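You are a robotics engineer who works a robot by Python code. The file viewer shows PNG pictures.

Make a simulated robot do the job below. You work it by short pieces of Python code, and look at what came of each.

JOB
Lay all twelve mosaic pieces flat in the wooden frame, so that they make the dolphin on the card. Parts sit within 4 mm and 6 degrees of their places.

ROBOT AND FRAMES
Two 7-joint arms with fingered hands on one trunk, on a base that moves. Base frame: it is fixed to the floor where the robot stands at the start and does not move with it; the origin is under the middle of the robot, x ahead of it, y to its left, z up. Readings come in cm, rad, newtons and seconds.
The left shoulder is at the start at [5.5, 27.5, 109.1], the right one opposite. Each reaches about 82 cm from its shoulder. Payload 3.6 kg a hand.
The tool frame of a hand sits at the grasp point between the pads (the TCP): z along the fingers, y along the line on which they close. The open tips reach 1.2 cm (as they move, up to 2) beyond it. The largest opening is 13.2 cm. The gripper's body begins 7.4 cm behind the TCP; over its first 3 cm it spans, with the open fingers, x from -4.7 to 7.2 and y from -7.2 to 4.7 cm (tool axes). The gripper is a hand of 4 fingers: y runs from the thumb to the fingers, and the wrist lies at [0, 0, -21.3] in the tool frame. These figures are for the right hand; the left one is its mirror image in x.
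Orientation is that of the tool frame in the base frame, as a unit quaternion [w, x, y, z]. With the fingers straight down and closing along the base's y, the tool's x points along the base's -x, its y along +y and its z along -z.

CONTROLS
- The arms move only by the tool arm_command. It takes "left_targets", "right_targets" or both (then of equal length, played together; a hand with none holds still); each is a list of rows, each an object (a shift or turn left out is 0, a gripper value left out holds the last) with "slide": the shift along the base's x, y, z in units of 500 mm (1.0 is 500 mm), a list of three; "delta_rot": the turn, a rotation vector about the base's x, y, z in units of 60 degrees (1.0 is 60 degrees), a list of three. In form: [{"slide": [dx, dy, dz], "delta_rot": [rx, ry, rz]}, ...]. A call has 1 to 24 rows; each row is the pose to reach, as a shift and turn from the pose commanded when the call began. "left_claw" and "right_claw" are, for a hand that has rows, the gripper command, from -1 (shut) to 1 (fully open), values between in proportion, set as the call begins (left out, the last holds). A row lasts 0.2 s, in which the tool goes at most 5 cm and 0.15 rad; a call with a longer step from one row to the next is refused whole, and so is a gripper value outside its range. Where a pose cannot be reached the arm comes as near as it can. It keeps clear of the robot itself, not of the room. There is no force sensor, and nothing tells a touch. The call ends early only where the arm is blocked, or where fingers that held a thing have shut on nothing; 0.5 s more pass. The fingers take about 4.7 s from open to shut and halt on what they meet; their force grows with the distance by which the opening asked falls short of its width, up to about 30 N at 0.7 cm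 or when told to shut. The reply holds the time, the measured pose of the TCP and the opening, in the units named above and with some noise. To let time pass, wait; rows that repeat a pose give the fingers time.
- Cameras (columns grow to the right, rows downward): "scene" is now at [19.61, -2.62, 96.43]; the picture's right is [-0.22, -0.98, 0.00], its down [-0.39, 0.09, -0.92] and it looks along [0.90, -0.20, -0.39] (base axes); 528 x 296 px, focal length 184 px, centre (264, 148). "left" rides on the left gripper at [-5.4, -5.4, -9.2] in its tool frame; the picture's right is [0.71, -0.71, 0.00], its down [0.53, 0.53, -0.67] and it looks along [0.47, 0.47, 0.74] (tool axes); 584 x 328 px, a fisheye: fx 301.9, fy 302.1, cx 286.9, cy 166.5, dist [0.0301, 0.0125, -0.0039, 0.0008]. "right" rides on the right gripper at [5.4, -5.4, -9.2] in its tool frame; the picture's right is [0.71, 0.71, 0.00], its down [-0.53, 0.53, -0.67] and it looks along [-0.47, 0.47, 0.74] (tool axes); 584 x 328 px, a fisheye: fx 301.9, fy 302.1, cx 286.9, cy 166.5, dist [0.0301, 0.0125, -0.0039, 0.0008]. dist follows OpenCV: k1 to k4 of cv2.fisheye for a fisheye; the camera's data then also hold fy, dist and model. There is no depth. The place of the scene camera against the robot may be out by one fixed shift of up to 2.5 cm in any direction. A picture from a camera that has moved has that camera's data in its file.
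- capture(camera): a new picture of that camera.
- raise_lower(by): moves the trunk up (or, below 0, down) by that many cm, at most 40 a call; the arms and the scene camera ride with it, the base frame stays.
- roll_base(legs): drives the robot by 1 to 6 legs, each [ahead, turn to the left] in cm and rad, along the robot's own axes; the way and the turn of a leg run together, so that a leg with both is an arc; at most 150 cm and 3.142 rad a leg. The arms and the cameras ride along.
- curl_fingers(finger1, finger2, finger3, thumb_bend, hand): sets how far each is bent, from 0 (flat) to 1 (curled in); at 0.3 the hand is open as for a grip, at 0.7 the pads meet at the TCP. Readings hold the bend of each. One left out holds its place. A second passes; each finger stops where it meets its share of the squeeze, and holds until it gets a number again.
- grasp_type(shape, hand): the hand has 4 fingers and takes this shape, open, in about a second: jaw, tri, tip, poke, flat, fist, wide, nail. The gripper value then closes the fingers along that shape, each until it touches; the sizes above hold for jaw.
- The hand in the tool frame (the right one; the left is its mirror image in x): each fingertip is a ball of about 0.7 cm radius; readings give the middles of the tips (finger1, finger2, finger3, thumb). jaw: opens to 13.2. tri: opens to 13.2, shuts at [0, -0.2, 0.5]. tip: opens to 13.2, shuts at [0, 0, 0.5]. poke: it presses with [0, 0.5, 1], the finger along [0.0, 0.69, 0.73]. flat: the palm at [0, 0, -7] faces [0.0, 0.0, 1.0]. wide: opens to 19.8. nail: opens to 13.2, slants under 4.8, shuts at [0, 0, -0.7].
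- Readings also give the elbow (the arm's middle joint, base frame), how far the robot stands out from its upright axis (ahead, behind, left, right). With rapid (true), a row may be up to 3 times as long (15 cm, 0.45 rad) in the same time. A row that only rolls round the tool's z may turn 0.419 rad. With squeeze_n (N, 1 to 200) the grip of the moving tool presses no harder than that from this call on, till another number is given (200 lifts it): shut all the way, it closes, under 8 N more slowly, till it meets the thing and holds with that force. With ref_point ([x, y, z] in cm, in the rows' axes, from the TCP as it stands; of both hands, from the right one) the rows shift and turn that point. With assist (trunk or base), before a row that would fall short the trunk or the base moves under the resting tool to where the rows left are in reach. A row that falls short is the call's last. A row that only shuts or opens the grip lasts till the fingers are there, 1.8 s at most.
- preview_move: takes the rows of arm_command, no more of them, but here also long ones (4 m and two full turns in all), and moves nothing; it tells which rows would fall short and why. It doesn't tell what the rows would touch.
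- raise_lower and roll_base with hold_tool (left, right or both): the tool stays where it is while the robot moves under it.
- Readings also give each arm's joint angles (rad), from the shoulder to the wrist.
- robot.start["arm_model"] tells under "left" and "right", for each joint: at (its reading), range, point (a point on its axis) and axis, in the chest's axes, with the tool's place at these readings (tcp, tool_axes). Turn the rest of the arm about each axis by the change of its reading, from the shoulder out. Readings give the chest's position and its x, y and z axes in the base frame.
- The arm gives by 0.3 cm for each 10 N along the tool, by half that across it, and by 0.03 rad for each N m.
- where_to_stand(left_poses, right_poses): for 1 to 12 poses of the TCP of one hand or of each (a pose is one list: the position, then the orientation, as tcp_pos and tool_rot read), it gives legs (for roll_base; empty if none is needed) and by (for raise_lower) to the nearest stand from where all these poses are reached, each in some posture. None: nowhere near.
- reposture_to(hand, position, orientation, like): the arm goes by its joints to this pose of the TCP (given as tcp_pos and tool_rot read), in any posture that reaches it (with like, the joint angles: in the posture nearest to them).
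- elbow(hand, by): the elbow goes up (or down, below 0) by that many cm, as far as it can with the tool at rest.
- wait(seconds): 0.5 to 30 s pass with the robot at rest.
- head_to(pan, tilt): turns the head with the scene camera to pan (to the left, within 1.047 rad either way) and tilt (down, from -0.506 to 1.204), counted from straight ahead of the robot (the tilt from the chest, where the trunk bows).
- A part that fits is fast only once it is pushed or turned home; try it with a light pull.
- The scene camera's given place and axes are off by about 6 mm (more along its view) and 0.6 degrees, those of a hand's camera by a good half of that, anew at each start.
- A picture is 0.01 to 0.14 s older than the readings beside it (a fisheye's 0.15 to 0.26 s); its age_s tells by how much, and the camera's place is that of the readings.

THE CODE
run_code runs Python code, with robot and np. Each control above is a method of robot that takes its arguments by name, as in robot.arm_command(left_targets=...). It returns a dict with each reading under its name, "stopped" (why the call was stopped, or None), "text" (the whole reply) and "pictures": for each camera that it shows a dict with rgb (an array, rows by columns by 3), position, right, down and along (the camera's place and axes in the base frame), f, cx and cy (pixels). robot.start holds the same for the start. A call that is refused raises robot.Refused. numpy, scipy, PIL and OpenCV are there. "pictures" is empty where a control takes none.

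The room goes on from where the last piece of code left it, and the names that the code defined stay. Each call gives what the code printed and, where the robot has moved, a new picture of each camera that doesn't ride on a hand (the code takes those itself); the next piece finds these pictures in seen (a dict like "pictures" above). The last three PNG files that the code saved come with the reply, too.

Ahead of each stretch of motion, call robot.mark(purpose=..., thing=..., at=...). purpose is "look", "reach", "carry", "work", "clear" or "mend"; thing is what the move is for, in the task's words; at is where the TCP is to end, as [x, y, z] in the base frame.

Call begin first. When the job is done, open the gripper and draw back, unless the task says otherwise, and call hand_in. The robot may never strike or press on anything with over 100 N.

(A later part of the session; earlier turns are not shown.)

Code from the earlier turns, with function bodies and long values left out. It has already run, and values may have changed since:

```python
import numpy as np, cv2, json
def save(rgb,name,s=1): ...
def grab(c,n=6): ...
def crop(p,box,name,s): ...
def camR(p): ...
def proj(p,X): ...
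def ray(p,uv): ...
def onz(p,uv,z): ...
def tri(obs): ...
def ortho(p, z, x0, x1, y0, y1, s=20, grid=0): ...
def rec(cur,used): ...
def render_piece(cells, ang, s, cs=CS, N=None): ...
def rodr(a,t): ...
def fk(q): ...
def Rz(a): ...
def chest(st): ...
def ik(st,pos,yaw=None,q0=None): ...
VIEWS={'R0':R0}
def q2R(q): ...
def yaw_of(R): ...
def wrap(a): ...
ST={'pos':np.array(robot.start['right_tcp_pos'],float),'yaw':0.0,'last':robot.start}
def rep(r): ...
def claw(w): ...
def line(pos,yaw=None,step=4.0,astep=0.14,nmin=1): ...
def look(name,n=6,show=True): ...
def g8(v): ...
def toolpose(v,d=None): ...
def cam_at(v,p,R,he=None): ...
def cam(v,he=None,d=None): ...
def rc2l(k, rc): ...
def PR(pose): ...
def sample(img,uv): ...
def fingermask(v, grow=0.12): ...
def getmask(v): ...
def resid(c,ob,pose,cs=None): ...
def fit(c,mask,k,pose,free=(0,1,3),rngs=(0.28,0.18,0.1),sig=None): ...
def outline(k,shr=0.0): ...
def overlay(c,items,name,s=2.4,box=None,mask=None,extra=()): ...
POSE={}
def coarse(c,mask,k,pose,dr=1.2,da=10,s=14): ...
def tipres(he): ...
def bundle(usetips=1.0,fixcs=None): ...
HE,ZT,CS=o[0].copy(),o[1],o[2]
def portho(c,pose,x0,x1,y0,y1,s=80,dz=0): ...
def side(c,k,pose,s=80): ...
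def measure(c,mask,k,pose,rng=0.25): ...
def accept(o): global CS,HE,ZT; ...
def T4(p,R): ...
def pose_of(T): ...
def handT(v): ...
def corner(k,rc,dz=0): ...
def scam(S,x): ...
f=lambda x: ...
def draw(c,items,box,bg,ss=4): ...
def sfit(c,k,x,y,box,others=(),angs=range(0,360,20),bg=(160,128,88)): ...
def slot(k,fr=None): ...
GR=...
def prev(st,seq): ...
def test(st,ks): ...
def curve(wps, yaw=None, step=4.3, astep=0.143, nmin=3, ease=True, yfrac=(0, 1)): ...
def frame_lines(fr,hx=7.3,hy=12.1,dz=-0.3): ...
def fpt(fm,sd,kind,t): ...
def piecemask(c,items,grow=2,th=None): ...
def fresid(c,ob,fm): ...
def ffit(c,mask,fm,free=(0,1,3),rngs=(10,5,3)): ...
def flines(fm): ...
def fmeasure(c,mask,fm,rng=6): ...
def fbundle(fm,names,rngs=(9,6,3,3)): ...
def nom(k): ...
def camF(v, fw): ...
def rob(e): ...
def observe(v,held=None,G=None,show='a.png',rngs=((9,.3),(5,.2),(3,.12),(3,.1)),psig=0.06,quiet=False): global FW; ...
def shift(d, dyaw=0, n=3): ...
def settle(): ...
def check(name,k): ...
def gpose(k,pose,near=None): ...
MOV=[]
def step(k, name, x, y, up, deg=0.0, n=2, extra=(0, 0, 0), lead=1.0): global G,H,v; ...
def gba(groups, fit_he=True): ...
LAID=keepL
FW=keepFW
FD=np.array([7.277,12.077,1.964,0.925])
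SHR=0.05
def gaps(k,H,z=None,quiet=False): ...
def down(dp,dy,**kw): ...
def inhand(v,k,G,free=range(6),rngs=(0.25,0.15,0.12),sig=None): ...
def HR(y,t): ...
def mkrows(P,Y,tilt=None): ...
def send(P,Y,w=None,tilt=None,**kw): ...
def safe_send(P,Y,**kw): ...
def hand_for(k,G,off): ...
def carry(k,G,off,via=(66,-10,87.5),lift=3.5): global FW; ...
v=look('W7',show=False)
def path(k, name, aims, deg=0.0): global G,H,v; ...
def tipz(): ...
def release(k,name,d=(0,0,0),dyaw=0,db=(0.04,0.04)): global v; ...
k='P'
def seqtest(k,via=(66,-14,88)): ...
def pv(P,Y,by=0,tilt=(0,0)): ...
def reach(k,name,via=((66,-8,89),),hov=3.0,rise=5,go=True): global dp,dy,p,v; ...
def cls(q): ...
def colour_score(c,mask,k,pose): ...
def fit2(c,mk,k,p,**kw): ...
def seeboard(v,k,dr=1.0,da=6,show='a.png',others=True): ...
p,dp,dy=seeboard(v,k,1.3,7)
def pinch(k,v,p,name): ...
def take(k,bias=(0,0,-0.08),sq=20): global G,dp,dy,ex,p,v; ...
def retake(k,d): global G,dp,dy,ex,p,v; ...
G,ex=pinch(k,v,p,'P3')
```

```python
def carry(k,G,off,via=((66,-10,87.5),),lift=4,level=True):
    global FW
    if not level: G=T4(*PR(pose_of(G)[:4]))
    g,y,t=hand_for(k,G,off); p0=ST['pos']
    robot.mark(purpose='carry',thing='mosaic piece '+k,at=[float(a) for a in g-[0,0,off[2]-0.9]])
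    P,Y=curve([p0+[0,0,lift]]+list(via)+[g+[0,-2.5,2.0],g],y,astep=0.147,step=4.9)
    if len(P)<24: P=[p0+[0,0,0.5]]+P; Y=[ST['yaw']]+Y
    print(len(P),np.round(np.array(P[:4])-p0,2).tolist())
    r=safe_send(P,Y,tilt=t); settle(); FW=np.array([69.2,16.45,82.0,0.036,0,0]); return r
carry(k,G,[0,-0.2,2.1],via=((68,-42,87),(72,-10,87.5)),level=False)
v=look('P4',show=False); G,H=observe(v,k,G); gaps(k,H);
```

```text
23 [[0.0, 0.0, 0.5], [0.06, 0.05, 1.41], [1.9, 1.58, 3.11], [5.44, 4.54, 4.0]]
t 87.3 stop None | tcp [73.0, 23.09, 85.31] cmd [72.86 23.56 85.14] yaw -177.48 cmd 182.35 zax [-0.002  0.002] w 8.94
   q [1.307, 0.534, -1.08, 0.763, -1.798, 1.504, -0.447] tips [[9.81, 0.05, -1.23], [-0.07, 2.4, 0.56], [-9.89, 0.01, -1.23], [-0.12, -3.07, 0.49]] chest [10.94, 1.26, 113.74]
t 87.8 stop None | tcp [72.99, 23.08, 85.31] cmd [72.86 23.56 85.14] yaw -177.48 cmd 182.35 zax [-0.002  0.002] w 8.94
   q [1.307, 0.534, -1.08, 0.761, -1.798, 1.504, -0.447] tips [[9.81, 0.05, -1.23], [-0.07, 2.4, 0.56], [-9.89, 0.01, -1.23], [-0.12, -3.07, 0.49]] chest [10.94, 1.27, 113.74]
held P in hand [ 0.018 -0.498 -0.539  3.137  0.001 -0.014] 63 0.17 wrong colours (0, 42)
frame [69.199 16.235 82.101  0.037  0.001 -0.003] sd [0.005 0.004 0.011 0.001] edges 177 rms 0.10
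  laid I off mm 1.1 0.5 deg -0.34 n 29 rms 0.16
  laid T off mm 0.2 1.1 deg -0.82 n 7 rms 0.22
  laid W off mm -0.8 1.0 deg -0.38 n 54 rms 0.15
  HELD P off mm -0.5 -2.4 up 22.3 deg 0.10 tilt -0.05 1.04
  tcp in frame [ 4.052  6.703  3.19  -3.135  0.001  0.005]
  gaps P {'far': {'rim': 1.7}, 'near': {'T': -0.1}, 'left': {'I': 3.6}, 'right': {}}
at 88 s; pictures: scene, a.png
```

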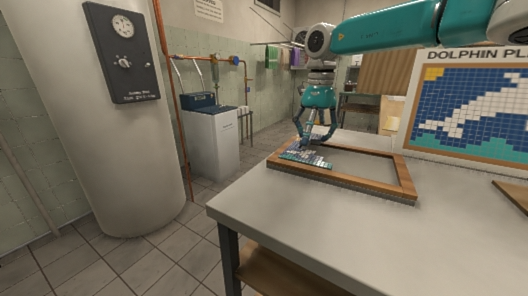

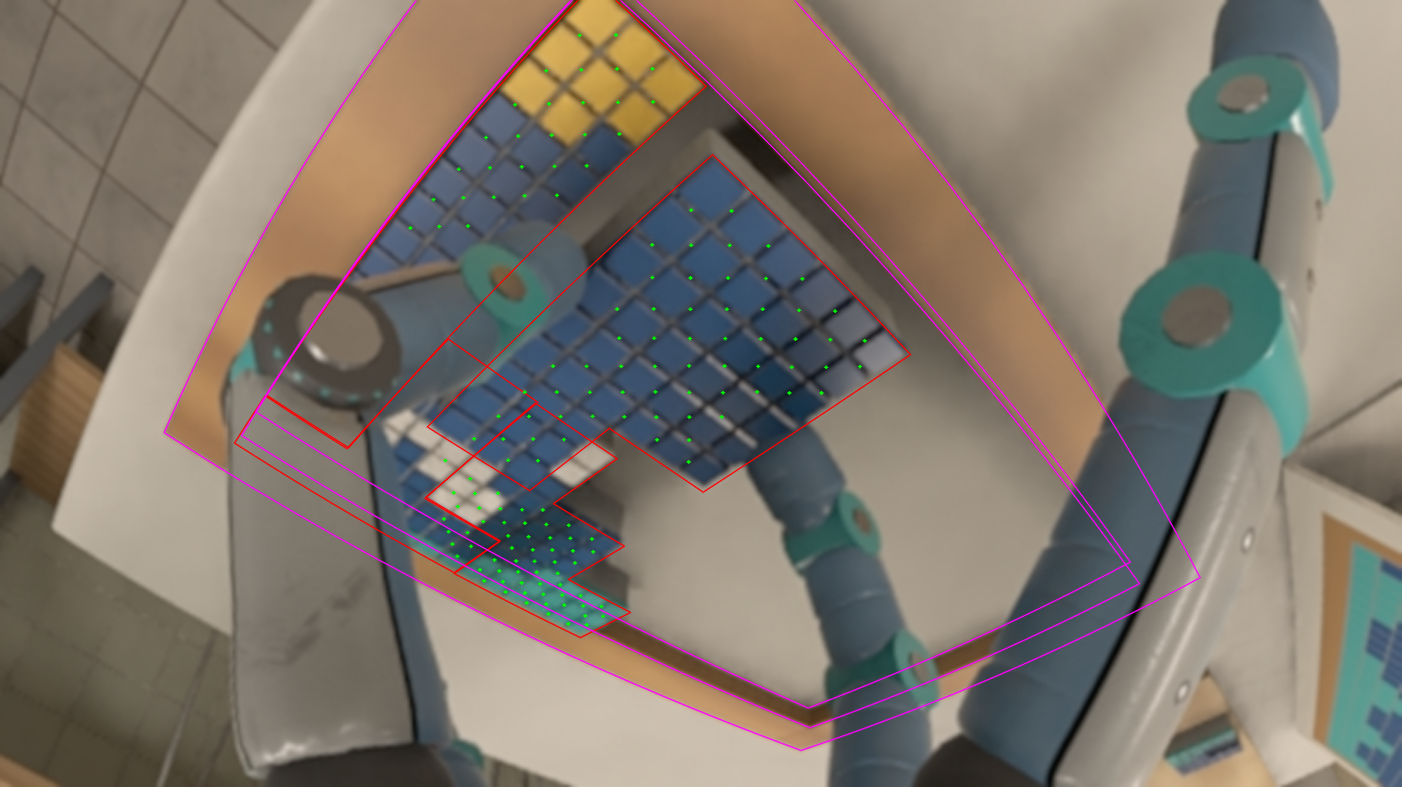

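```python
GRP=[['R8','R9','R10','R11','R12','T5','T6','T7','T8'],['T9','W7'],['W8'],['W9'],['W10','P4']]
for IS in ((1e-5,0.01),(0.005,1.5)): x=gba(GRP)
vv=VIEWS['P4']; c=camF(vv,vv['fw']); ob=vv['fo']; e=fresid(c,ob,np.r_[0,0,0,0,FD])
print({(int(a),int(b)):(int(((ob[:,0]==a)&(ob[:,1]==b)).sum()),round(float(np.median(e[(ob[:,0]==a)&(ob[:,1]==b)])),2)) for a,b in ob[:,:2]})
```

```text
cost 272.3 dims [ 7.2554 12.0551  1.9646  0.9188  0.4011  1.      0.0003  0.0006  0.0004 -0.0055  0.0003] 
  sd [0.0043 0.0054 0.0022 0.002  0.0055 0.     0.01   0.01   0.0008 0.0008 0.0066]
   (0, 'I') [ 0.84  0.22 -0.26]   (1, 'I') [ 0.74  0.2  -0.25]   (1, 'T') [0.56 0.77 0.44]   (2, 'I') [ 0.63  0.28 -0.02]   (2, 'T') [0.28 0.42 0.07]   (3, 'I') [0.63 0.26 0.11]   (3, 'T') [-0.18  0.46  0.03]   (4, 'I') [ 0.77  0.4  -0.24]   (4, 'T') [-0.11  0.82 -0.09]   (4, 'W') [-0.85  0.8  -0.25]
cost 267.6 dims [ 7.2608 12.0607  1.9676  0.9197  0.4061  0.9976  0.5505  0.5919 -0.0014 -0.0053  0.0008] 
  sd [0.0047 0.0057 0.0026 0.002  0.0058 0.001  0.4913 0.3196 0.0011 0.0013 0.0066]
   (0, 'I') [ 0.85  0.28 -0.26]   (1, 'I') [ 0.76  0.26 -0.24]   (1, 'T') [0.57 0.82 0.46]   (2, 'I') [ 0.66  0.32 -0.04]   (2, 'T') [0.28 0.44 0.04]   (3, 'I') [0.65 0.3  0.11]   (3, 'T') [-0.18  0.5   0.  ]   (4, 'I') [ 0.79  0.44 -0.24]   (4, 'T') [-0.11  0.87 -0.11]   (4, 'W') [-0.86  0.88 -0.26]
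{(0, 0): (31, 0.01), (1, 2): (35, 0.01), (2, 0): (27, 0.15), (2, 1): (25, -0.05), (2, 2): (49, -0.03), (3, 0): (3, 0.08), (3, 1): (6, -0.04), (3, 2): (1, -0.27)}
at 88 s; pictures: none, as the robot has not moved
```

```python
FD=np.array([7.255,12.055,1.964,0.918]); ZL=0.401; TH=1.32; HE[3:5]=[0.0004,-0.0055]
def setlaid(k,x,y,d): LAID[k]=nom(k)+[x/10,y/10,0,np.radians(d),0,0]
setlaid('I',.77,.4,-.24); setlaid('T',-.11,.7,-.05); setlaid('W',-.85,.8,-.25)
G,H=observe(v,k,G,psig=0.02,show=None); gaps(k,H)
def path(k,name,aims,deg=0.0,psig=0.02):
    global G,H,v
    e=H-nom(k); da=np.radians(deg)-e[3]; H0=H.copy(); q0=np.array(ST['last']['right_joint angles'])
    arm=H[:3]-v['tcpF'][:3]; fix=Rz(da)@arm-arm
    D=[np.array(a)/10-e[:3] for a in aims]
    send([ST['pos']+Rz(FW[3])@(d-fix) for d in D],[ST['yaw']+da]*len(D)); settle()
    v=look(name,show=False); G,H=observe(v,k,G,psig=psig); a=H-H0
    MOV.append((name,D[-1],da,a,q0,np.array(ST['last']['right_joint angles'])))
    print('asked mm',np.round(D[-1]*10,1),round(np.degrees(da),2),'got',np.round(a[:3]*10,1),round(np.degrees(a[3]),2)); gaps(k,H); tipz()
path(k,'P5',[(0,-2,19),(0,-2,16.5)])
```

```text
held P in hand [ 0.021 -0.492 -0.534  3.137  0.002 -0.014] 63 0.17 wrong colours (0, 42)
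frame [69.22  16.246 82.137  0.037  0.001 -0.002] sd [0.005 0.004 0.01  0.001] edges 177 rms 0.10
  laid I off mm 0.8 0.4 deg -0.34 n 29 rms 0.15
  laid T off mm -0.1 0.9 deg -0.28 n 7 rms 0.27
  laid W off mm -1.0 0.8 deg -0.36 n 54 rms 0.14
  HELD P off mm -0.8 -2.6 up 22.2 deg 0.11 tilt -0.07 1.00
  tcp in frame [ 4.026  6.693  3.159 -3.135  0.001  0.004]
  gaps P {'far': {'rim': 2.0}, 'near': {'T': 0.0}, 'left': {'I': 3.6}, 'right': {}}
t 88.5 stop None | tcp [72.95, 23.17, 84.75] cmd [72.93 23.62 84.56] yaw -177.36 cmd 182.24 zax [-0.002  0.002] w 8.94
   q [1.306, 0.522, -1.084, 0.74, -1.799, 1.496, -0.457] tips [[9.81, 0.05, -1.23], [-0.07, 2.4, 0.56], [-9.89, 0.01, -1.23], [-0.12, -3.07, 0.49]] chest [10.94, 1.26, 113.73]
t 89.0 stop None | tcp [72.96, 23.17, 84.76] cmd [72.93 23.62 84.56] yaw -177.36 cmd 182.24 zax [-0.002  0.002] w 8.94
   q [1.306, 0.522, -1.084, 0.742, -1.799, 1.496, -0.457] tips [[9.81, 0.05, -1.23], [-0.07, 2.4, 0.56], [-9.89, 0.01, -1.23], [-0.12, -3.07, 0.49]] chest [10.94, 1.27, 113.74]
held P in hand [ 0.021 -0.491 -0.535  3.137  0.003 -0.014] 63 0.17 wrong colours (0, 42)
frame [69.184 16.215 82.074  0.039  0.001 -0.001] sd [0.005 0.004 0.011 0.001] edges 169 rms 0.09
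  laid I off mm 0.8 0.4 deg -0.34 n 24 rms 0.20
  laid T off mm -0.2 1.0 deg -0.42 n 6 rms 0.15
  laid W off mm -1.0 0.9 deg -0.32 n 60 rms 0.15
  HELD P off mm -0.6 -1.4 up 17.4 deg 0.14 tilt -0.12 1.00
  tcp in frame [ 4.045  6.806  2.675 -3.134  0.001  0.003]
asked mm [ 0.8  0.6 -5.7] -0.11 got [ 0.2  1.1 -4.9] 0.03
  gaps P {'far': {'rim': 1.8}, 'near': {'T': 0.2}, 'left': {'I': 2.4}, 'right': {}}
  tips in frame [[13.86, 6.83, 3.87], [3.99, 4.41, 2.11], [-5.84, 6.72, 3.94], [3.9, 9.88, 2.19]]
at 89 s; pictures: scene, a.png
```

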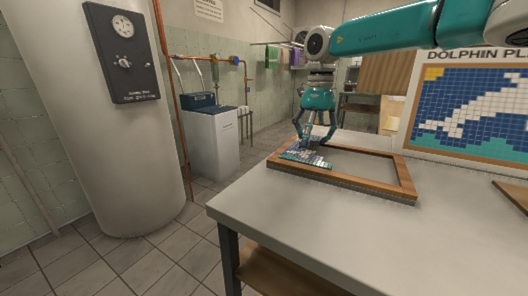

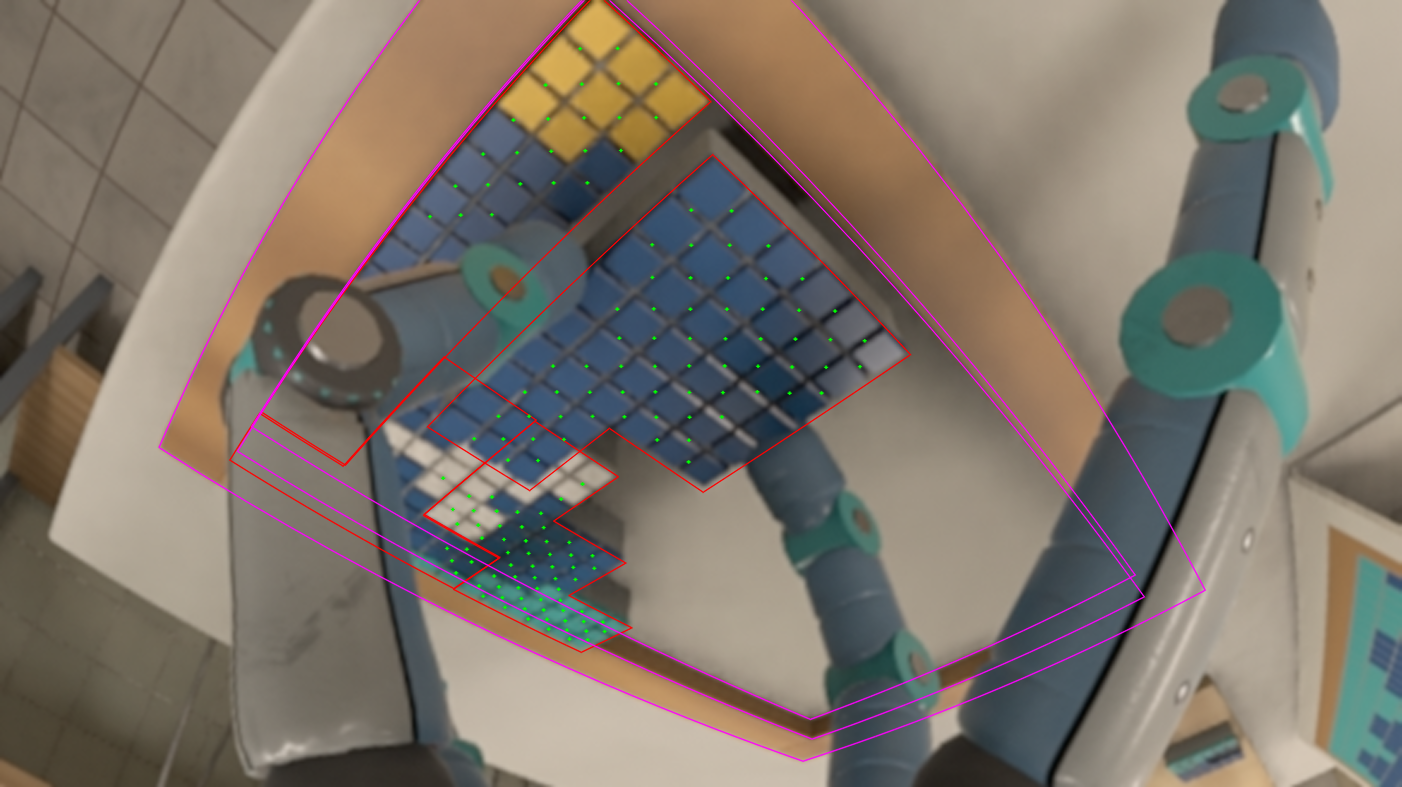

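```python
path(k,'P6',[(0.5,-1.5,16),(0.5,-1.5,13),(0.5,-1.3,10.3)],deg=-0.1)
```

```text
t 90.1 stop None | tcp [73.22, 23.17, 83.99] cmd [73.04 23.63 83.85] yaw -178.05 cmd 182.01 zax [-0.004   0.0019] w 8.94
   q [1.302, 0.51, -1.086, 0.71, -1.799, 1.482, -0.468] tips [[9.81, 0.05, -1.23], [-0.07, 2.4, 0.56], [-9.89, 0.01, -1.23], [-0.12, -3.07, 0.49]] chest [10.93, 1.27, 113.74]
t 90.6 stop None | tcp [73.2, 23.17, 83.98] cmd [73.04 23.63 83.85] yaw -177.94 cmd 182.01 zax [-0.006   0.0019] w 8.94
   q [1.3, 0.51, -1.086, 0.71, -1.799, 1.482, -0.468] tips [[9.81, 0.05, -1.23], [-0.07, 2.4, 0.56], [-9.89, 0.01, -1.23], [-0.12, -3.07, 0.49]] chest [10.94, 1.27, 113.74]
held P in hand [ 0.02  -0.491 -0.535  3.137  0.002 -0.014] 63 0.2 wrong colours (0, 42)
frame [69.173 16.294 81.987  0.038  0.001  0.001] sd [0.007 0.004 0.012 0.001] edges 154 rms 0.08
  laid I off mm 0.8 0.3 deg -0.27 n 21 rms 0.15
  laid T off mm -0.2 0.9 deg -0.38 n 4 rms 0.17
  laid W off mm -0.9 0.9 deg -0.22 n 66 rms 0.18
  HELD P off mm 1.8 -2.3 up 10.5 deg -0.38 tilt -0.07 1.08
  tcp in frame [4.282 6.721 1.987 3.14  0.001 0.005]
asked mm [ 1.1  0.1 -7.1] -0.24 got [ 2.4 -0.9 -6.9] -0.52
  gaps P {'far': {'rim': -0.7}, 'near': {'T': 2.8}, 'left': {'I': 3.4}, 'right': {}}
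  tips in frame [[14.1, 6.65, 3.17], [4.2, 4.32, 1.43], [-5.6, 6.73, 3.27], [4.17, 9.79, 1.5]]
at 91 s; pictures: scene, a.png
```

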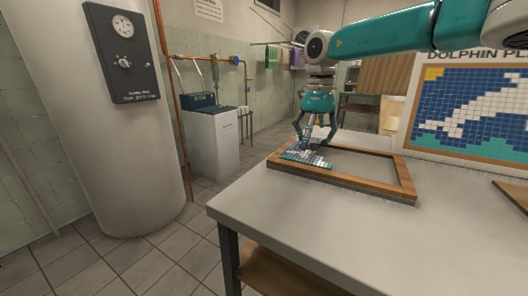

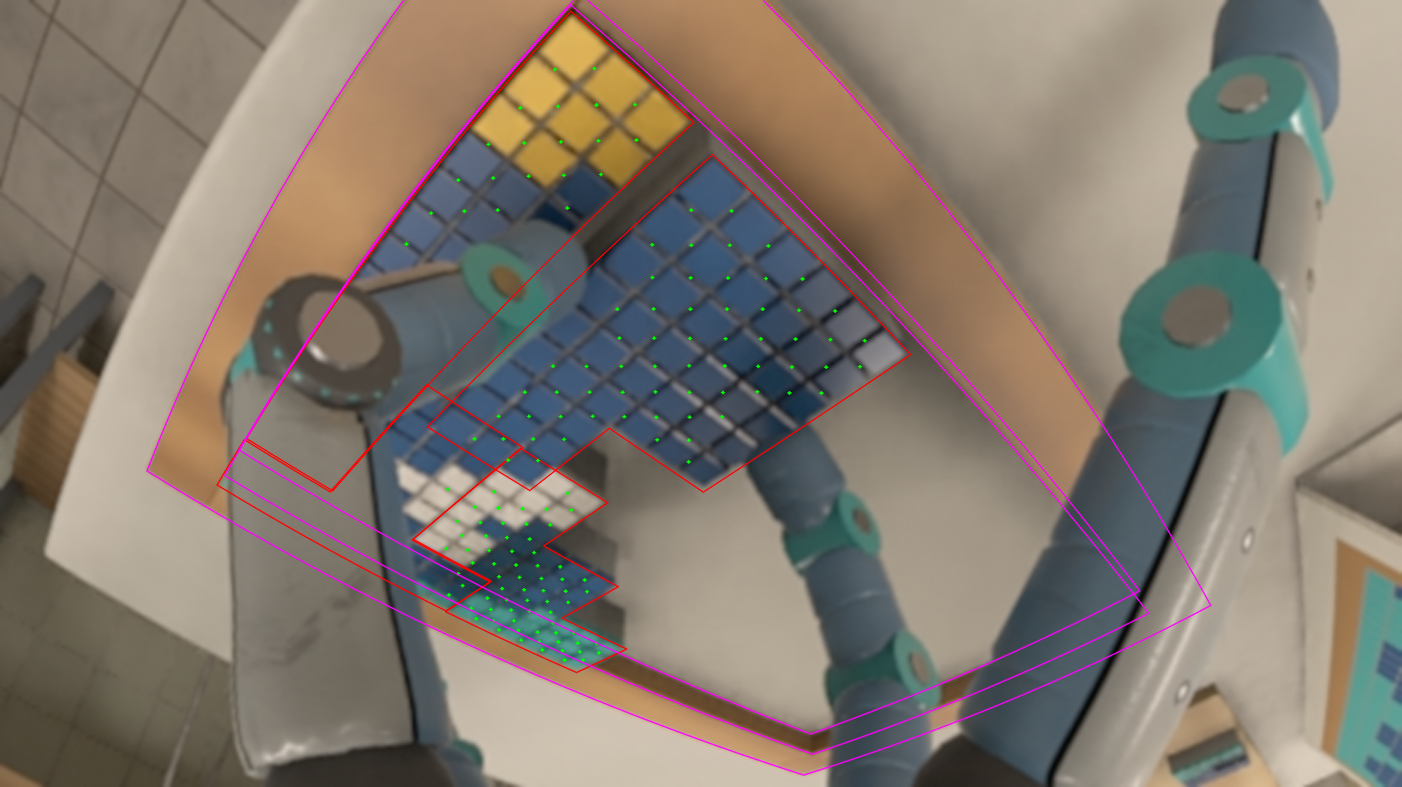

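```python
path(k,'P7',[(0.5,-0.5,10.5),(-0.2,0.8,10.3),(-0.2,0.8,8.2)],deg=-0.25,psig=0.04)
```

```text
t 91.5 stop None | tcp [72.93, 23.59, 83.82] cmd [72.83 23.93 83.62] yaw -178.05 cmd 182.14 zax [-0.004   0.0019] w 8.93
   q [1.302, 0.497, -1.089, 0.702, -1.801, 1.478, -0.463] tips [[9.81, 0.05, -1.23], [-0.07, 2.4, 0.56], [-9.89, 0.01, -1.23], [-0.12, -3.07, 0.49]] chest [10.94, 1.26, 113.74]
t 92.0 stop None | tcp [72.91, 23.59, 83.79] cmd [72.83 23.93 83.62] yaw -178.05 cmd 182.14 zax [-0.006  -0.0001] w 8.93
   q [1.302, 0.497, -1.089, 0.702, -1.803, 1.477, -0.463] tips [[9.81, 0.05, -1.23], [-0.07, 2.4, 0.56], [-9.89, 0.01, -1.23], [-0.12, -3.07, 0.49]] chest [10.94, 1.26, 113.74]
held P in hand [ 0.006 -0.484 -0.521  3.138  0.001 -0.022] 64 0.18 wrong colours (0, 42)
frame [69.182 16.361 82.038  0.036 -0.001  0.002] sd [0.008 0.004 0.015 0.001] edges 146 rms 0.08
  laid I off mm 0.9 0.4 deg -0.14 n 15 rms 0.13
  laid T off mm -0.6 0.9 deg -0.30 n 9 rms 0.20
  laid W off mm -0.9 0.9 deg -0.24 n 66 rms 0.22
  HELD P off mm -1.0 1.3 up 8.4 deg -0.31 tilt 0.00 1.51
  tcp in frame [3.985 7.088 1.762 3.139 0.001 0.004]
asked mm [-2.   3.1 -2.3] 0.13 got [-2.8  3.6 -2.1] 0.08
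  gaps P {'far': {'rim': 2.3}, 'near': {'T': 0.3}, 'left': {'I': -0.1}, 'right': {}}
  tips in frame [[13.8, 7.01, 2.95], [3.91, 4.69, 1.2], [-5.9, 7.1, 3.04], [3.87, 10.16, 1.27]]
at 92 s; pictures: scene, a.png
```

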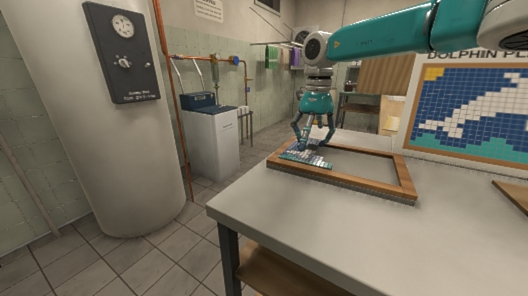

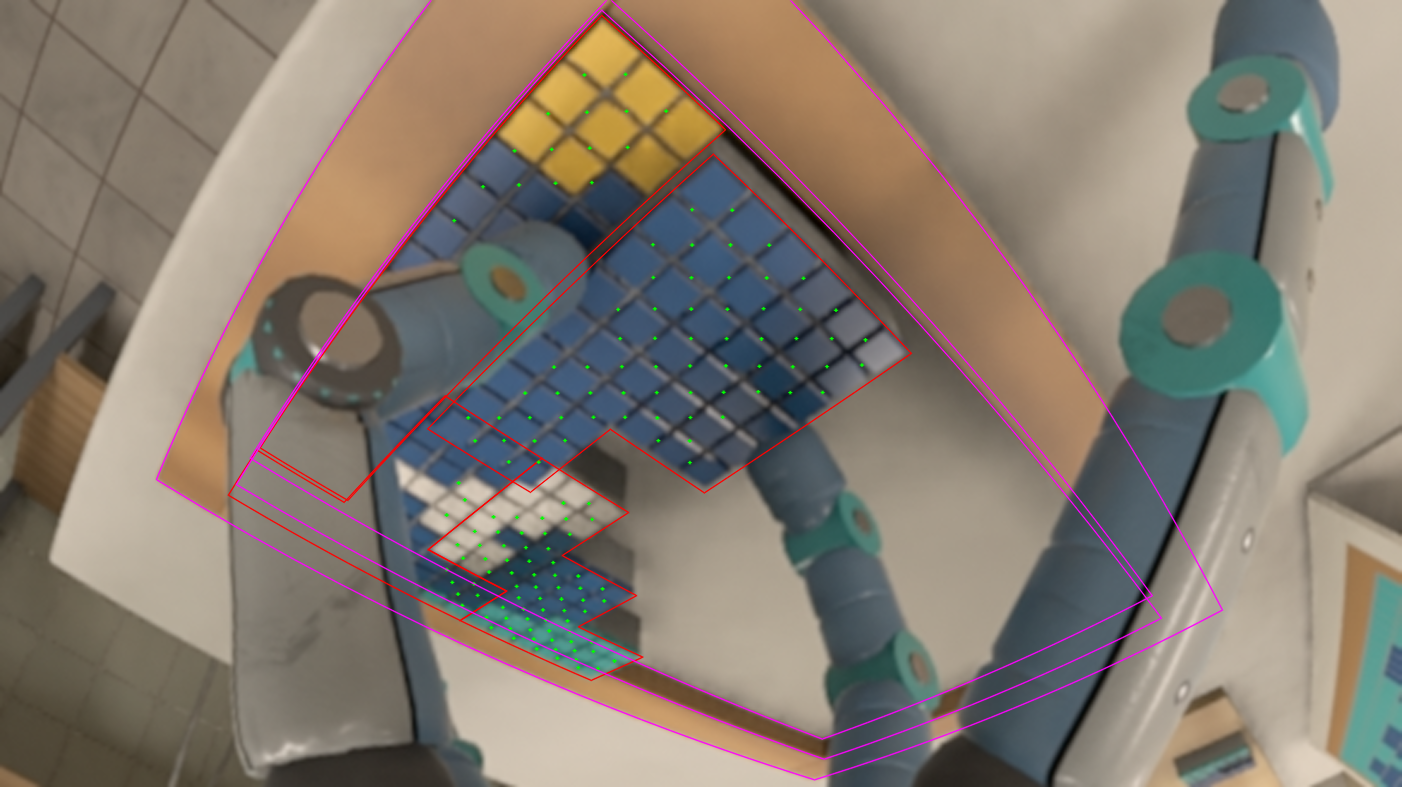

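```python
release(k,'P8',d=(1.9,-0.2,-0.3),db=(0.03,0.03))
```

```text
t 92.9 stop None | tcp [73.03, 23.56, 83.86] cmd [73.02 23.92 83.59] yaw -177.94 cmd 182.14 zax [-0.004   0.0019] w 8.95
   q [1.304, 0.496, -1.087, 0.695, -1.801, 1.475, -0.469] tips [[9.81, 0.05, -1.23], [0.0, 2.54, 0.6], [-9.89, 0.01, -1.23], [0.05, -3.1, 0.6]] chest [10.9, 1.24, 113.74]
t 94.3 stop None | tcp [73.04, 23.58, 83.82] cmd [73.02 23.92 83.59] yaw -177.94 cmd 182.14 zax [-0.004   0.0019] w 8.82
   q [1.304, 0.496, -1.087, 0.695, -1.801, 1.475, -0.469] tips [[9.81, 0.05, -1.23], [-0.01, 3.12, 0.55], [-9.89, 0.01, -1.23], [-0.02, -2.7, 0.49]] chest [10.92, 1.26, 113.74]
frame [69.252 16.32  82.059  0.037 -0.001 -0.001] sd [0.007 0.004 0.011 0.001] edges 140 rms 0.10
  laid I off mm 1.1 0.4 deg -0.09 n 18 rms 0.15
  laid T off mm -0.5 0.7 deg 0.30 n 9 rms 0.20
  laid W off mm -0.8 0.9 deg -0.16 n 68 rms 0.17
  laid P off mm -1.5 0.2 deg -0.39 n 60 rms 0.12
  tcp in frame [4.058 7.113 1.761 3.14  0.003 0.005]
  free fit P off mm -1.4 0.3 up 0.2 deg -0.36 tilt -0.27 -0.03 60 0.09
  gaps P {'far': {'rim': 2.3}, 'near': {'T': -0.0}, 'left': {'I': 0.9}, 'right': {}}
at 94 s; pictures: scene, a.png
```

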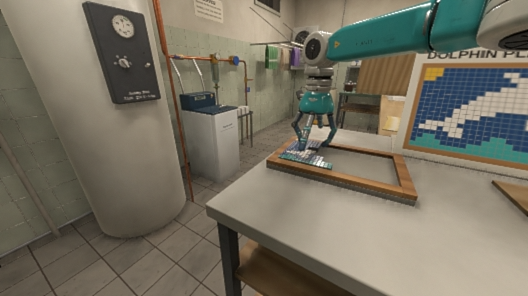

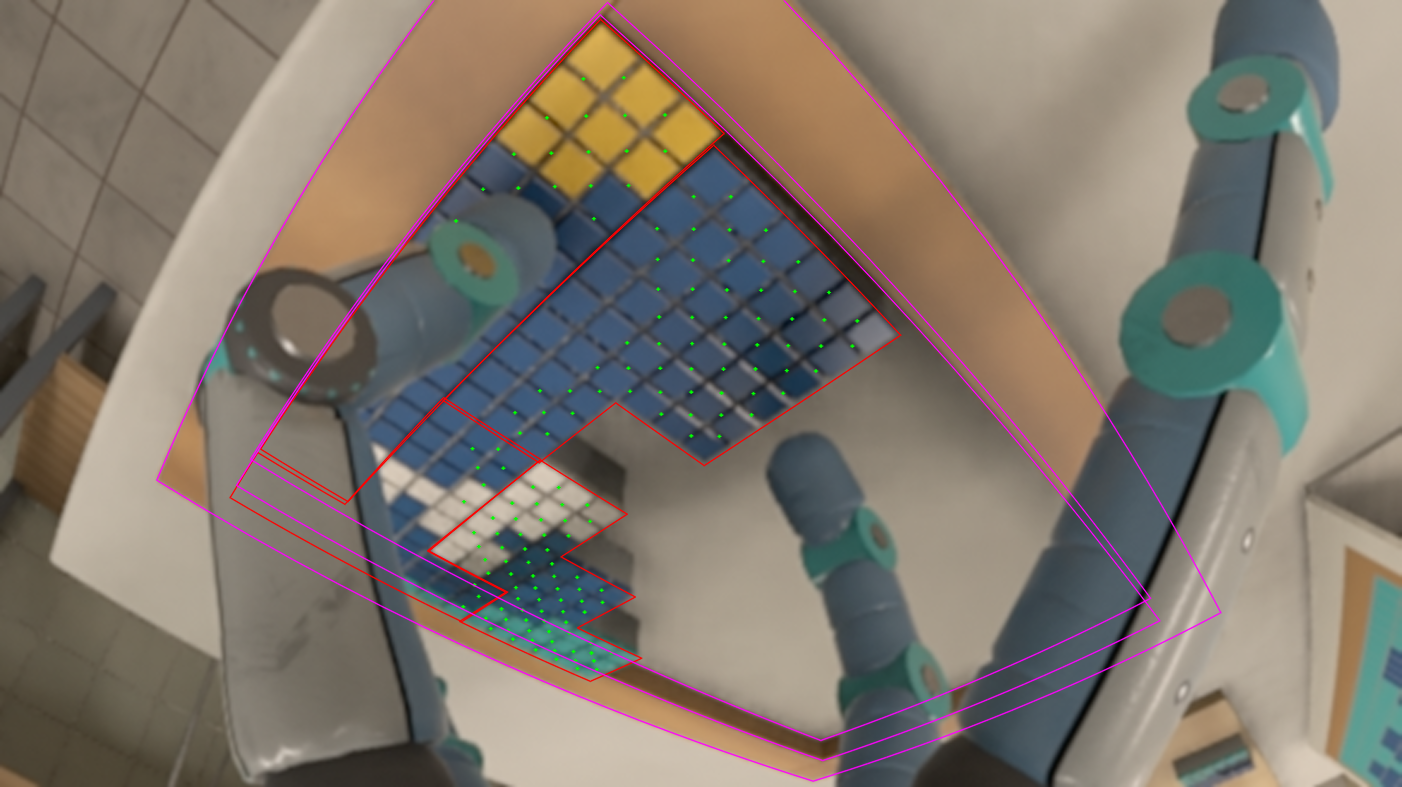

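```python
p0=ST['pos'].copy(); Rf=Rz(FW[3])
D=[(-0.1,0,0.45),(-0.2,0,0.5),(-0.25,0,0.3),(-0.25,0,-0.25),(0,0.12,-0.27),(0.25,0.25,-0.27),(0.28,0.27,0.1),(0.25,0.25,0.7)]
robot.mark(purpose='work',thing='mosaic piece P',at=[float(a) for a in p0+Rf@D[5]])
r=safe_send([p0+Rf@d for d in D],[ST['yaw']]*len(D),w=1.4); settle()
v=check('P9','P'); gaps('P',LAID['P']);
```

```text
t 96.4 stop None | tcp [73.19, 23.78, 84.51] cmd [73.26 24.18 84.29] yaw -177.94 cmd 182.14 zax [-0.004   0.0019] w 1.23
   q [1.323, 0.48, -1.089, 0.653, -1.796, 1.482, -0.49] tips [[9.61, 0.03, -0.82], [0.0, 1.3, 0.5], [-9.67, 0.04, -0.87], [-0.03, -1.28, 0.5]] chest [10.93, 1.26, 113.74]
t 96.9 stop None | tcp [73.21, 23.76, 84.47] cmd [73.26 24.18 84.29] yaw -177.94 cmd 182.14 zax [-0.006   0.0019] w 1.31
   q [1.323, 0.48, -1.089, 0.653, -1.796, 1.482, -0.49] tips [[9.61, 0.03, -0.82], [0.0, 1.3, 0.5], [-9.67, 0.04, -0.87], [-0.03, -1.42, 0.62]] chest [10.93, 1.26, 113.74]
frame [69.133 16.249 82.113  0.037  0.002  0.   ] sd [0.007 0.003 0.012 0.001] edges 148 rms 0.10
  laid I off mm 0.9 0.5 deg -0.10 n 32 rms 0.15
  laid W off mm -0.8 1.0 deg -0.28 n 62 rms 0.19
  laid P off mm -1.5 0.1 deg -0.45 n 30 rms 0.22
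  tcp in frame [4.353 7.358 2.347 3.14  0.001 0.006]
  free fit P off mm -1.4 0.2 up 0.2 deg -0.46 tilt 0.09 -0.12 30 0.23
  gaps P {'far': {'rim': 2.3}, 'near': {'T': 0.0}, 'left': {'I': 1.1}, 'right': {}}
at 97 s; pictures: scene, a.png
```

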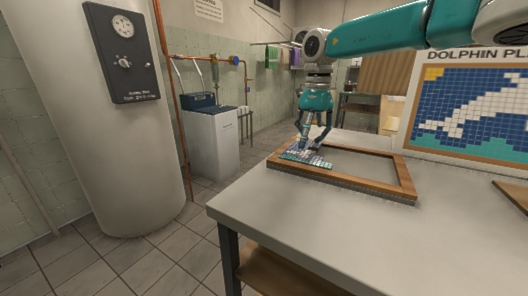

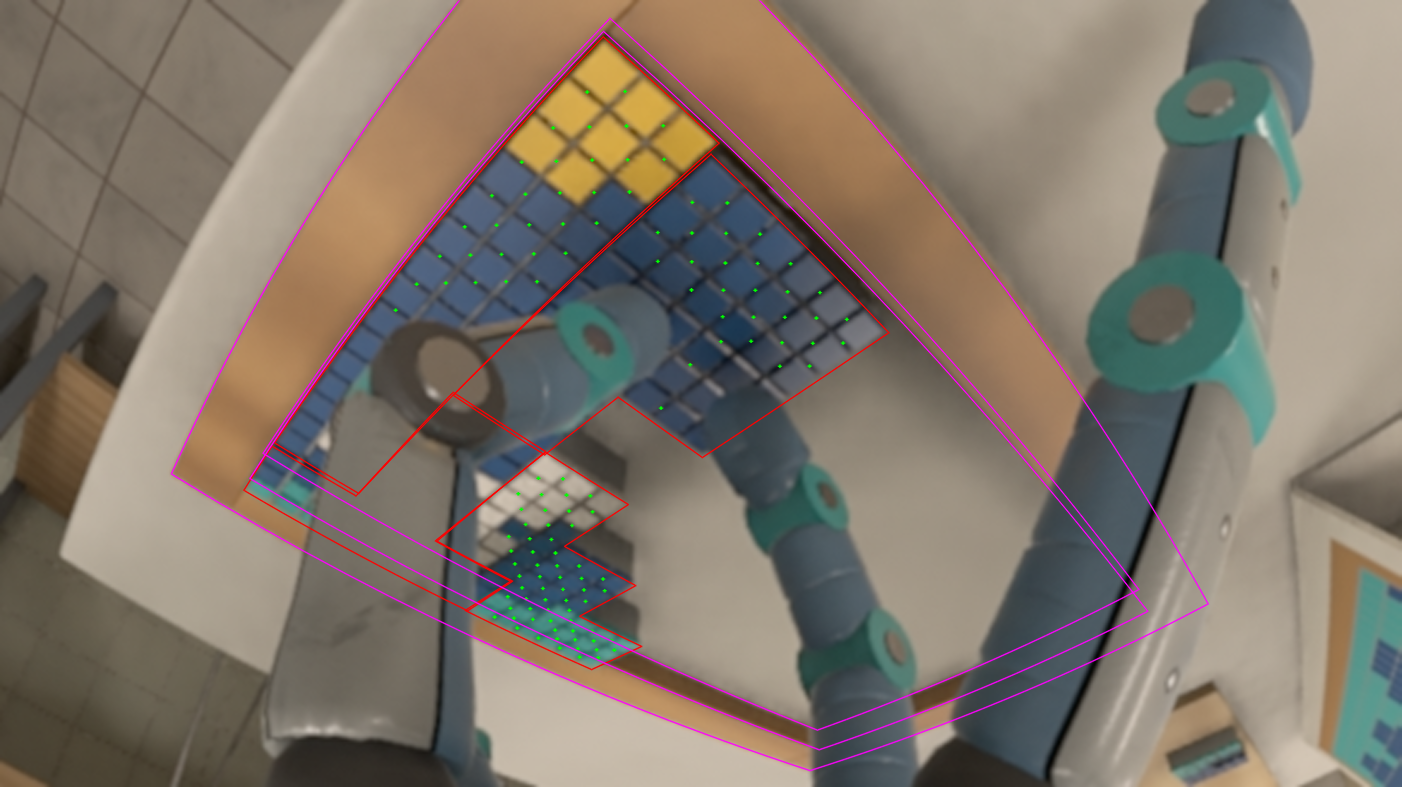

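```python
def tcp_path(pts,**kw):
    t=v['tcpF'][:3]; Rf=Rz(FW[3])
    return safe_send([ST['pos']+Rf@(np.array(q)-t) for q in pts],[ST['yaw']]*len(pts),**kw)
robot.mark(purpose='mend',thing='mosaic piece P',at=[float(a) for a in ST['pos']+[-2.3,-3.1,-1.3]])
r=tcp_path([(2.6,5.6,2.3),(1.2,4.3,2.1),(1.15,4.25,1.5),(1.2,4.25,1.05),(1.55,4.25,1.0),(1.85,4.25,1.0),(1.97,4.25,1.0)]); settle()
LAID['P'][0]+=0.15
v=check('P10','P'); gaps('P',LAID['P']); tipz()
```

```text
t 98.6 stop None | tcp [70.89, 20.45, 82.94] cmd [71.   20.98 82.94] yaw -177.94 cmd 182.14 zax [-0.006   0.0019] w 1.3
   q [1.211, 0.646, -1.094, 1.03, -1.803, 1.487, -0.305] tips [[9.61, 0.03, -0.82], [0.0, 1.3, 0.5], [-9.67, 0.04, -0.87], [-0.03, -1.42, 0.62]] chest [10.93, 1.26, 113.74]
t 99.1 stop None | tcp [70.92, 20.45, 82.97] cmd [71.   20.98 82.94] yaw -177.94 cmd 182.14 zax [-0.006   0.0019] w 1.3
   q [1.211, 0.648, -1.094, 1.03, -1.803, 1.487, -0.305] tips [[9.61, 0.03, -0.82], [0.0, 1.3, 0.5], [-9.67, 0.04, -0.87], [-0.03, -1.42, 0.62]] chest [10.93, 1.26, 113.74]
frame [69.167 16.195 81.978  0.036  0.002  0.   ] sd [0.004 0.006 0.006 0.001] edges 149 rms 0.13
  laid I off mm 0.8 0.7 deg -0.15 n 51 rms 0.12
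  laid T off mm -0.6 1.1 deg 0.03 n 27 rms 0.13
  laid W off mm -1.1 1.3 deg 0.04 n 23 rms 0.20
  laid P off mm -0.4 0.6 deg 1.04 n 65 rms 0.13
  tcp in frame [ 1.906  4.191  0.982  3.141 -0.     0.006]
  free fit P off mm -0.4 0.6 up -0.2 deg 0.93 tilt 0.32 0.21 65 0.1
  gaps P {'far': {'rim': 0.9}, 'near': {'T': 0.9}, 'left': {'I': 0.4}, 'right': {}}
  tips in frame [[11.52, 4.16, 1.75], [1.9, 2.89, 0.48], [-7.76, 4.15, 1.91], [1.87, 5.61, 0.36]]
at 99 s; pictures: scene, a.png
```

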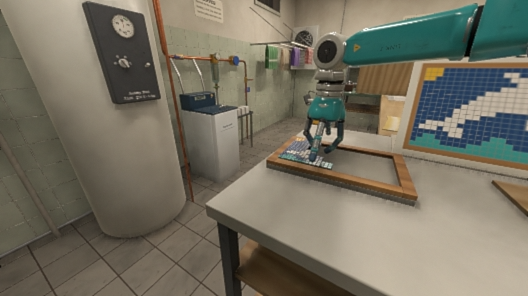

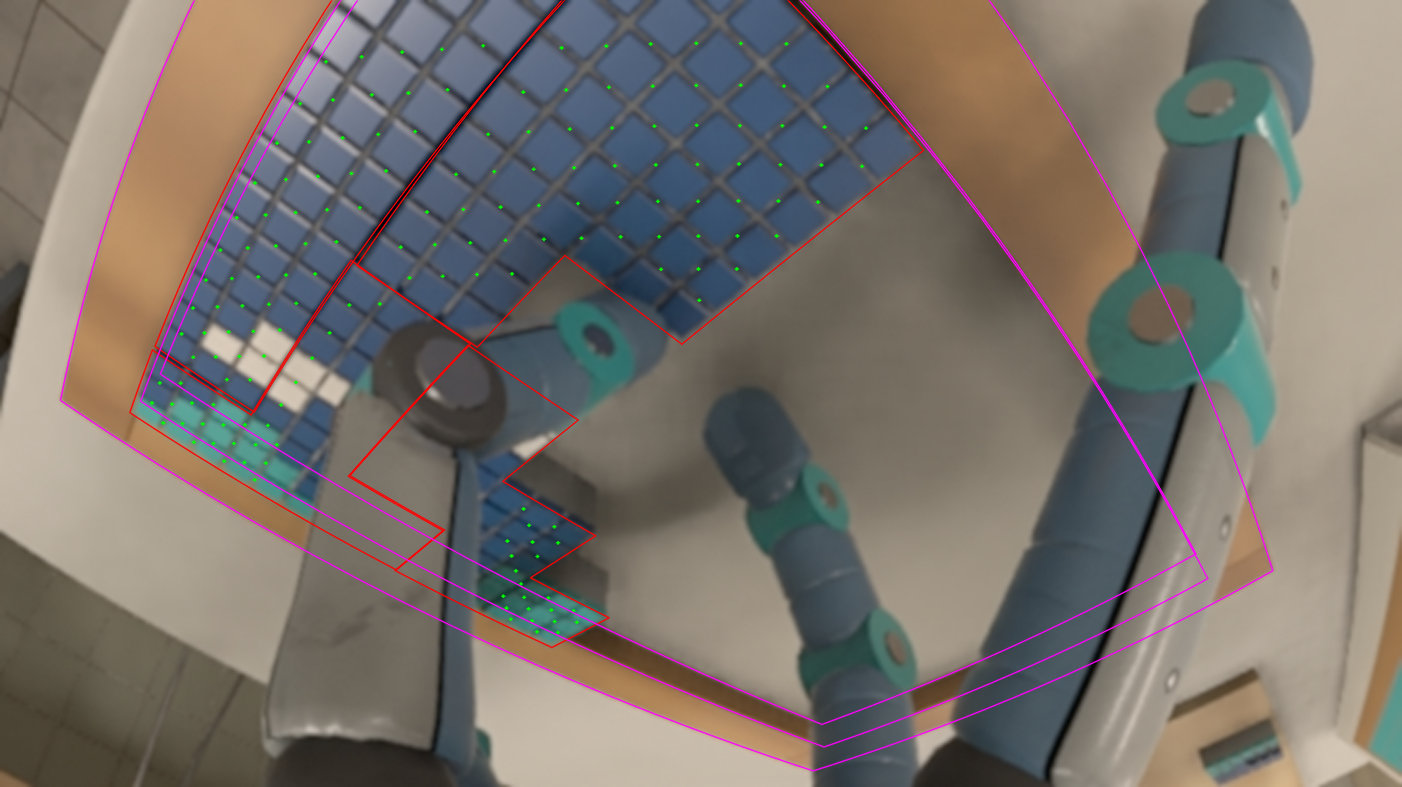

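```python
r=tcp_path([(2.02,4.25,1.0),(2.1,4.28,1.0),(2.1,4.28,1.0),(1.85,4.2,1.4),(1.7,4.0,2.6)]); settle()
v=check('P11','P'); gaps('P',LAID['P'])
k='X'
for a in (90,180):
    GR['X']=((2.5,3.5),a,3)
    for via in (((70,-10,87),(64,-36,87)),((70,-14,87),(66,-42,86.5))):
        reach(k,'X1',via=via,rise=2.5,go=False,hov=2.6)
```

```text
t 100.6 stop None | tcp [70.74, 20.3, 84.77] cmd [70.8  20.79 84.56] yaw -178.05 cmd 182.14 zax [-0.004   0.0019] w 1.43
   q [1.229, 0.672, -1.086, 1.073, -1.791, 1.517, -0.284] tips [[9.61, 0.03, -0.82], [0.0, 1.3, 0.5], [-9.67, 0.04, -0.87], [0.03, -1.36, 0.54]] chest [10.93, 1.26, 113.74]
t 101.1 stop None | tcp [70.74, 20.29, 84.73] cmd [70.8  20.79 84.56] yaw -178.05 cmd 182.14 zax [-0.006   0.0019] w 1.32
   q [1.229, 0.672, -1.086, 1.072, -1.789, 1.517, -0.284] tips [[9.61, 0.03, -0.82], [0.0, 1.3, 0.5], [-9.67, 0.04, -0.87], [0.05, -1.4, 0.58]] chest [10.93, 1.26, 113.74]
frame [69.134 16.197 82.01   0.035  0.002  0.003] sd [0.006 0.008 0.006 0.001] edges 147 rms 0.12
  laid I off mm 0.6 0.6 deg -0.18 n 46 rms 0.14
  laid T off mm -0.8 1.0 deg -0.06 n 37 rms 0.14
  laid W off mm -1.2 1.2 deg 0.16 n 19 rms 0.13
  laid P off mm 0.3 1.1 deg 0.63 n 63 rms 0.12
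  tcp in frame [1.74  4.039 2.718 3.14  0.    0.003]
  free fit P off mm 0.3 1.0 up 0.0 deg 0.56 tilt 0.40 0.01 63 0.08
  gaps P {'far': {'rim': 0.4}, 'near': {'T': 1.9}, 'left': {'I': 0.0}, 'right': {}}
18 there and back: every row is in reach
19 there and back: every row is in reach
18 there and back: every row is in reach
19 there and back: every row is in reach
at 101 s; pictures: scene, a.png
```

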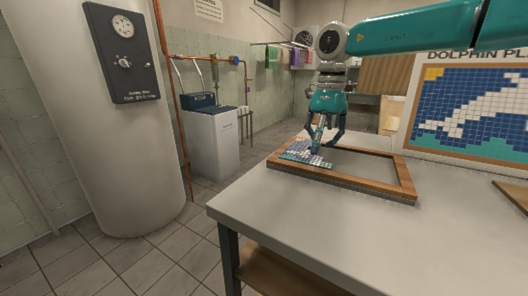

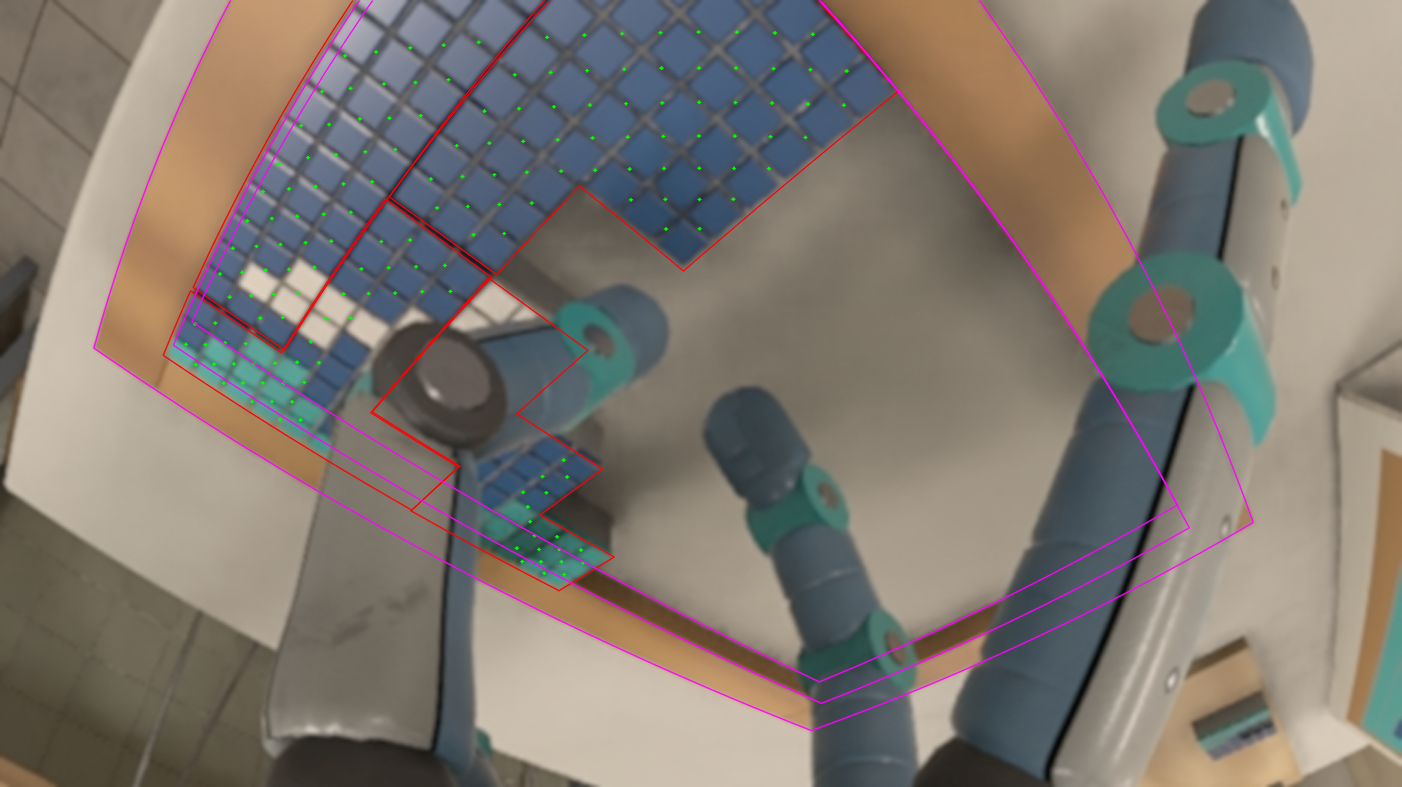

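```python
GR['X']=((2.5,3.5),180,3); POSE['X']=POSE['X']+[-0.3,0.2,0,0,0,0]
reach(k,'X1',via=((70,-10,87),(64,-36,87)),rise=2.5,hov=2.6)
```

```text
18 there and back: every row is in reach
t 105.0 stop None | tcp [47.89, -38.57, 85.46] cmd [ 47.88 -38.15  85.08] yaw 169.22 cmd 168.99 zax [-0.0022 -0.0018] w 8.11
   q [0.183, 2.44, -1.702, 2.414, -1.258, 0.063, -1.025] tips [[9.61, 0.03, -0.82], [0.06, 4.82, 0.45], [-9.67, 0.04, -0.87], [-0.03, -4.67, 0.44]] chest [10.91, 1.23, 113.7]
t 105.5 stop None | tcp [47.91, -38.54, 85.45] cmd [ 47.88 -38.15  85.08] yaw 168.75 cmd 168.99 zax [-0.002   0.0002] w 8.11
   q [0.175, 2.438, -1.693, 2.414, -1.255, 0.059, -1.016] tips [[9.61, 0.03, -0.82], [0.06, 4.82, 0.45], [-9.67, 0.04, -0.87], [-0.03, -4.67, 0.44]] chest [10.89, 1.23, 113.7]
board X was [ 47.88 -38.15  82.01   6.09] now [ 47.92  -38.155  82.019   6.075] 72 0.09 wrong colours (0, 45)
  to go [ 0.01  0.38 -2.96] -0.66
at 105 s; pictures: scene, a.png
```

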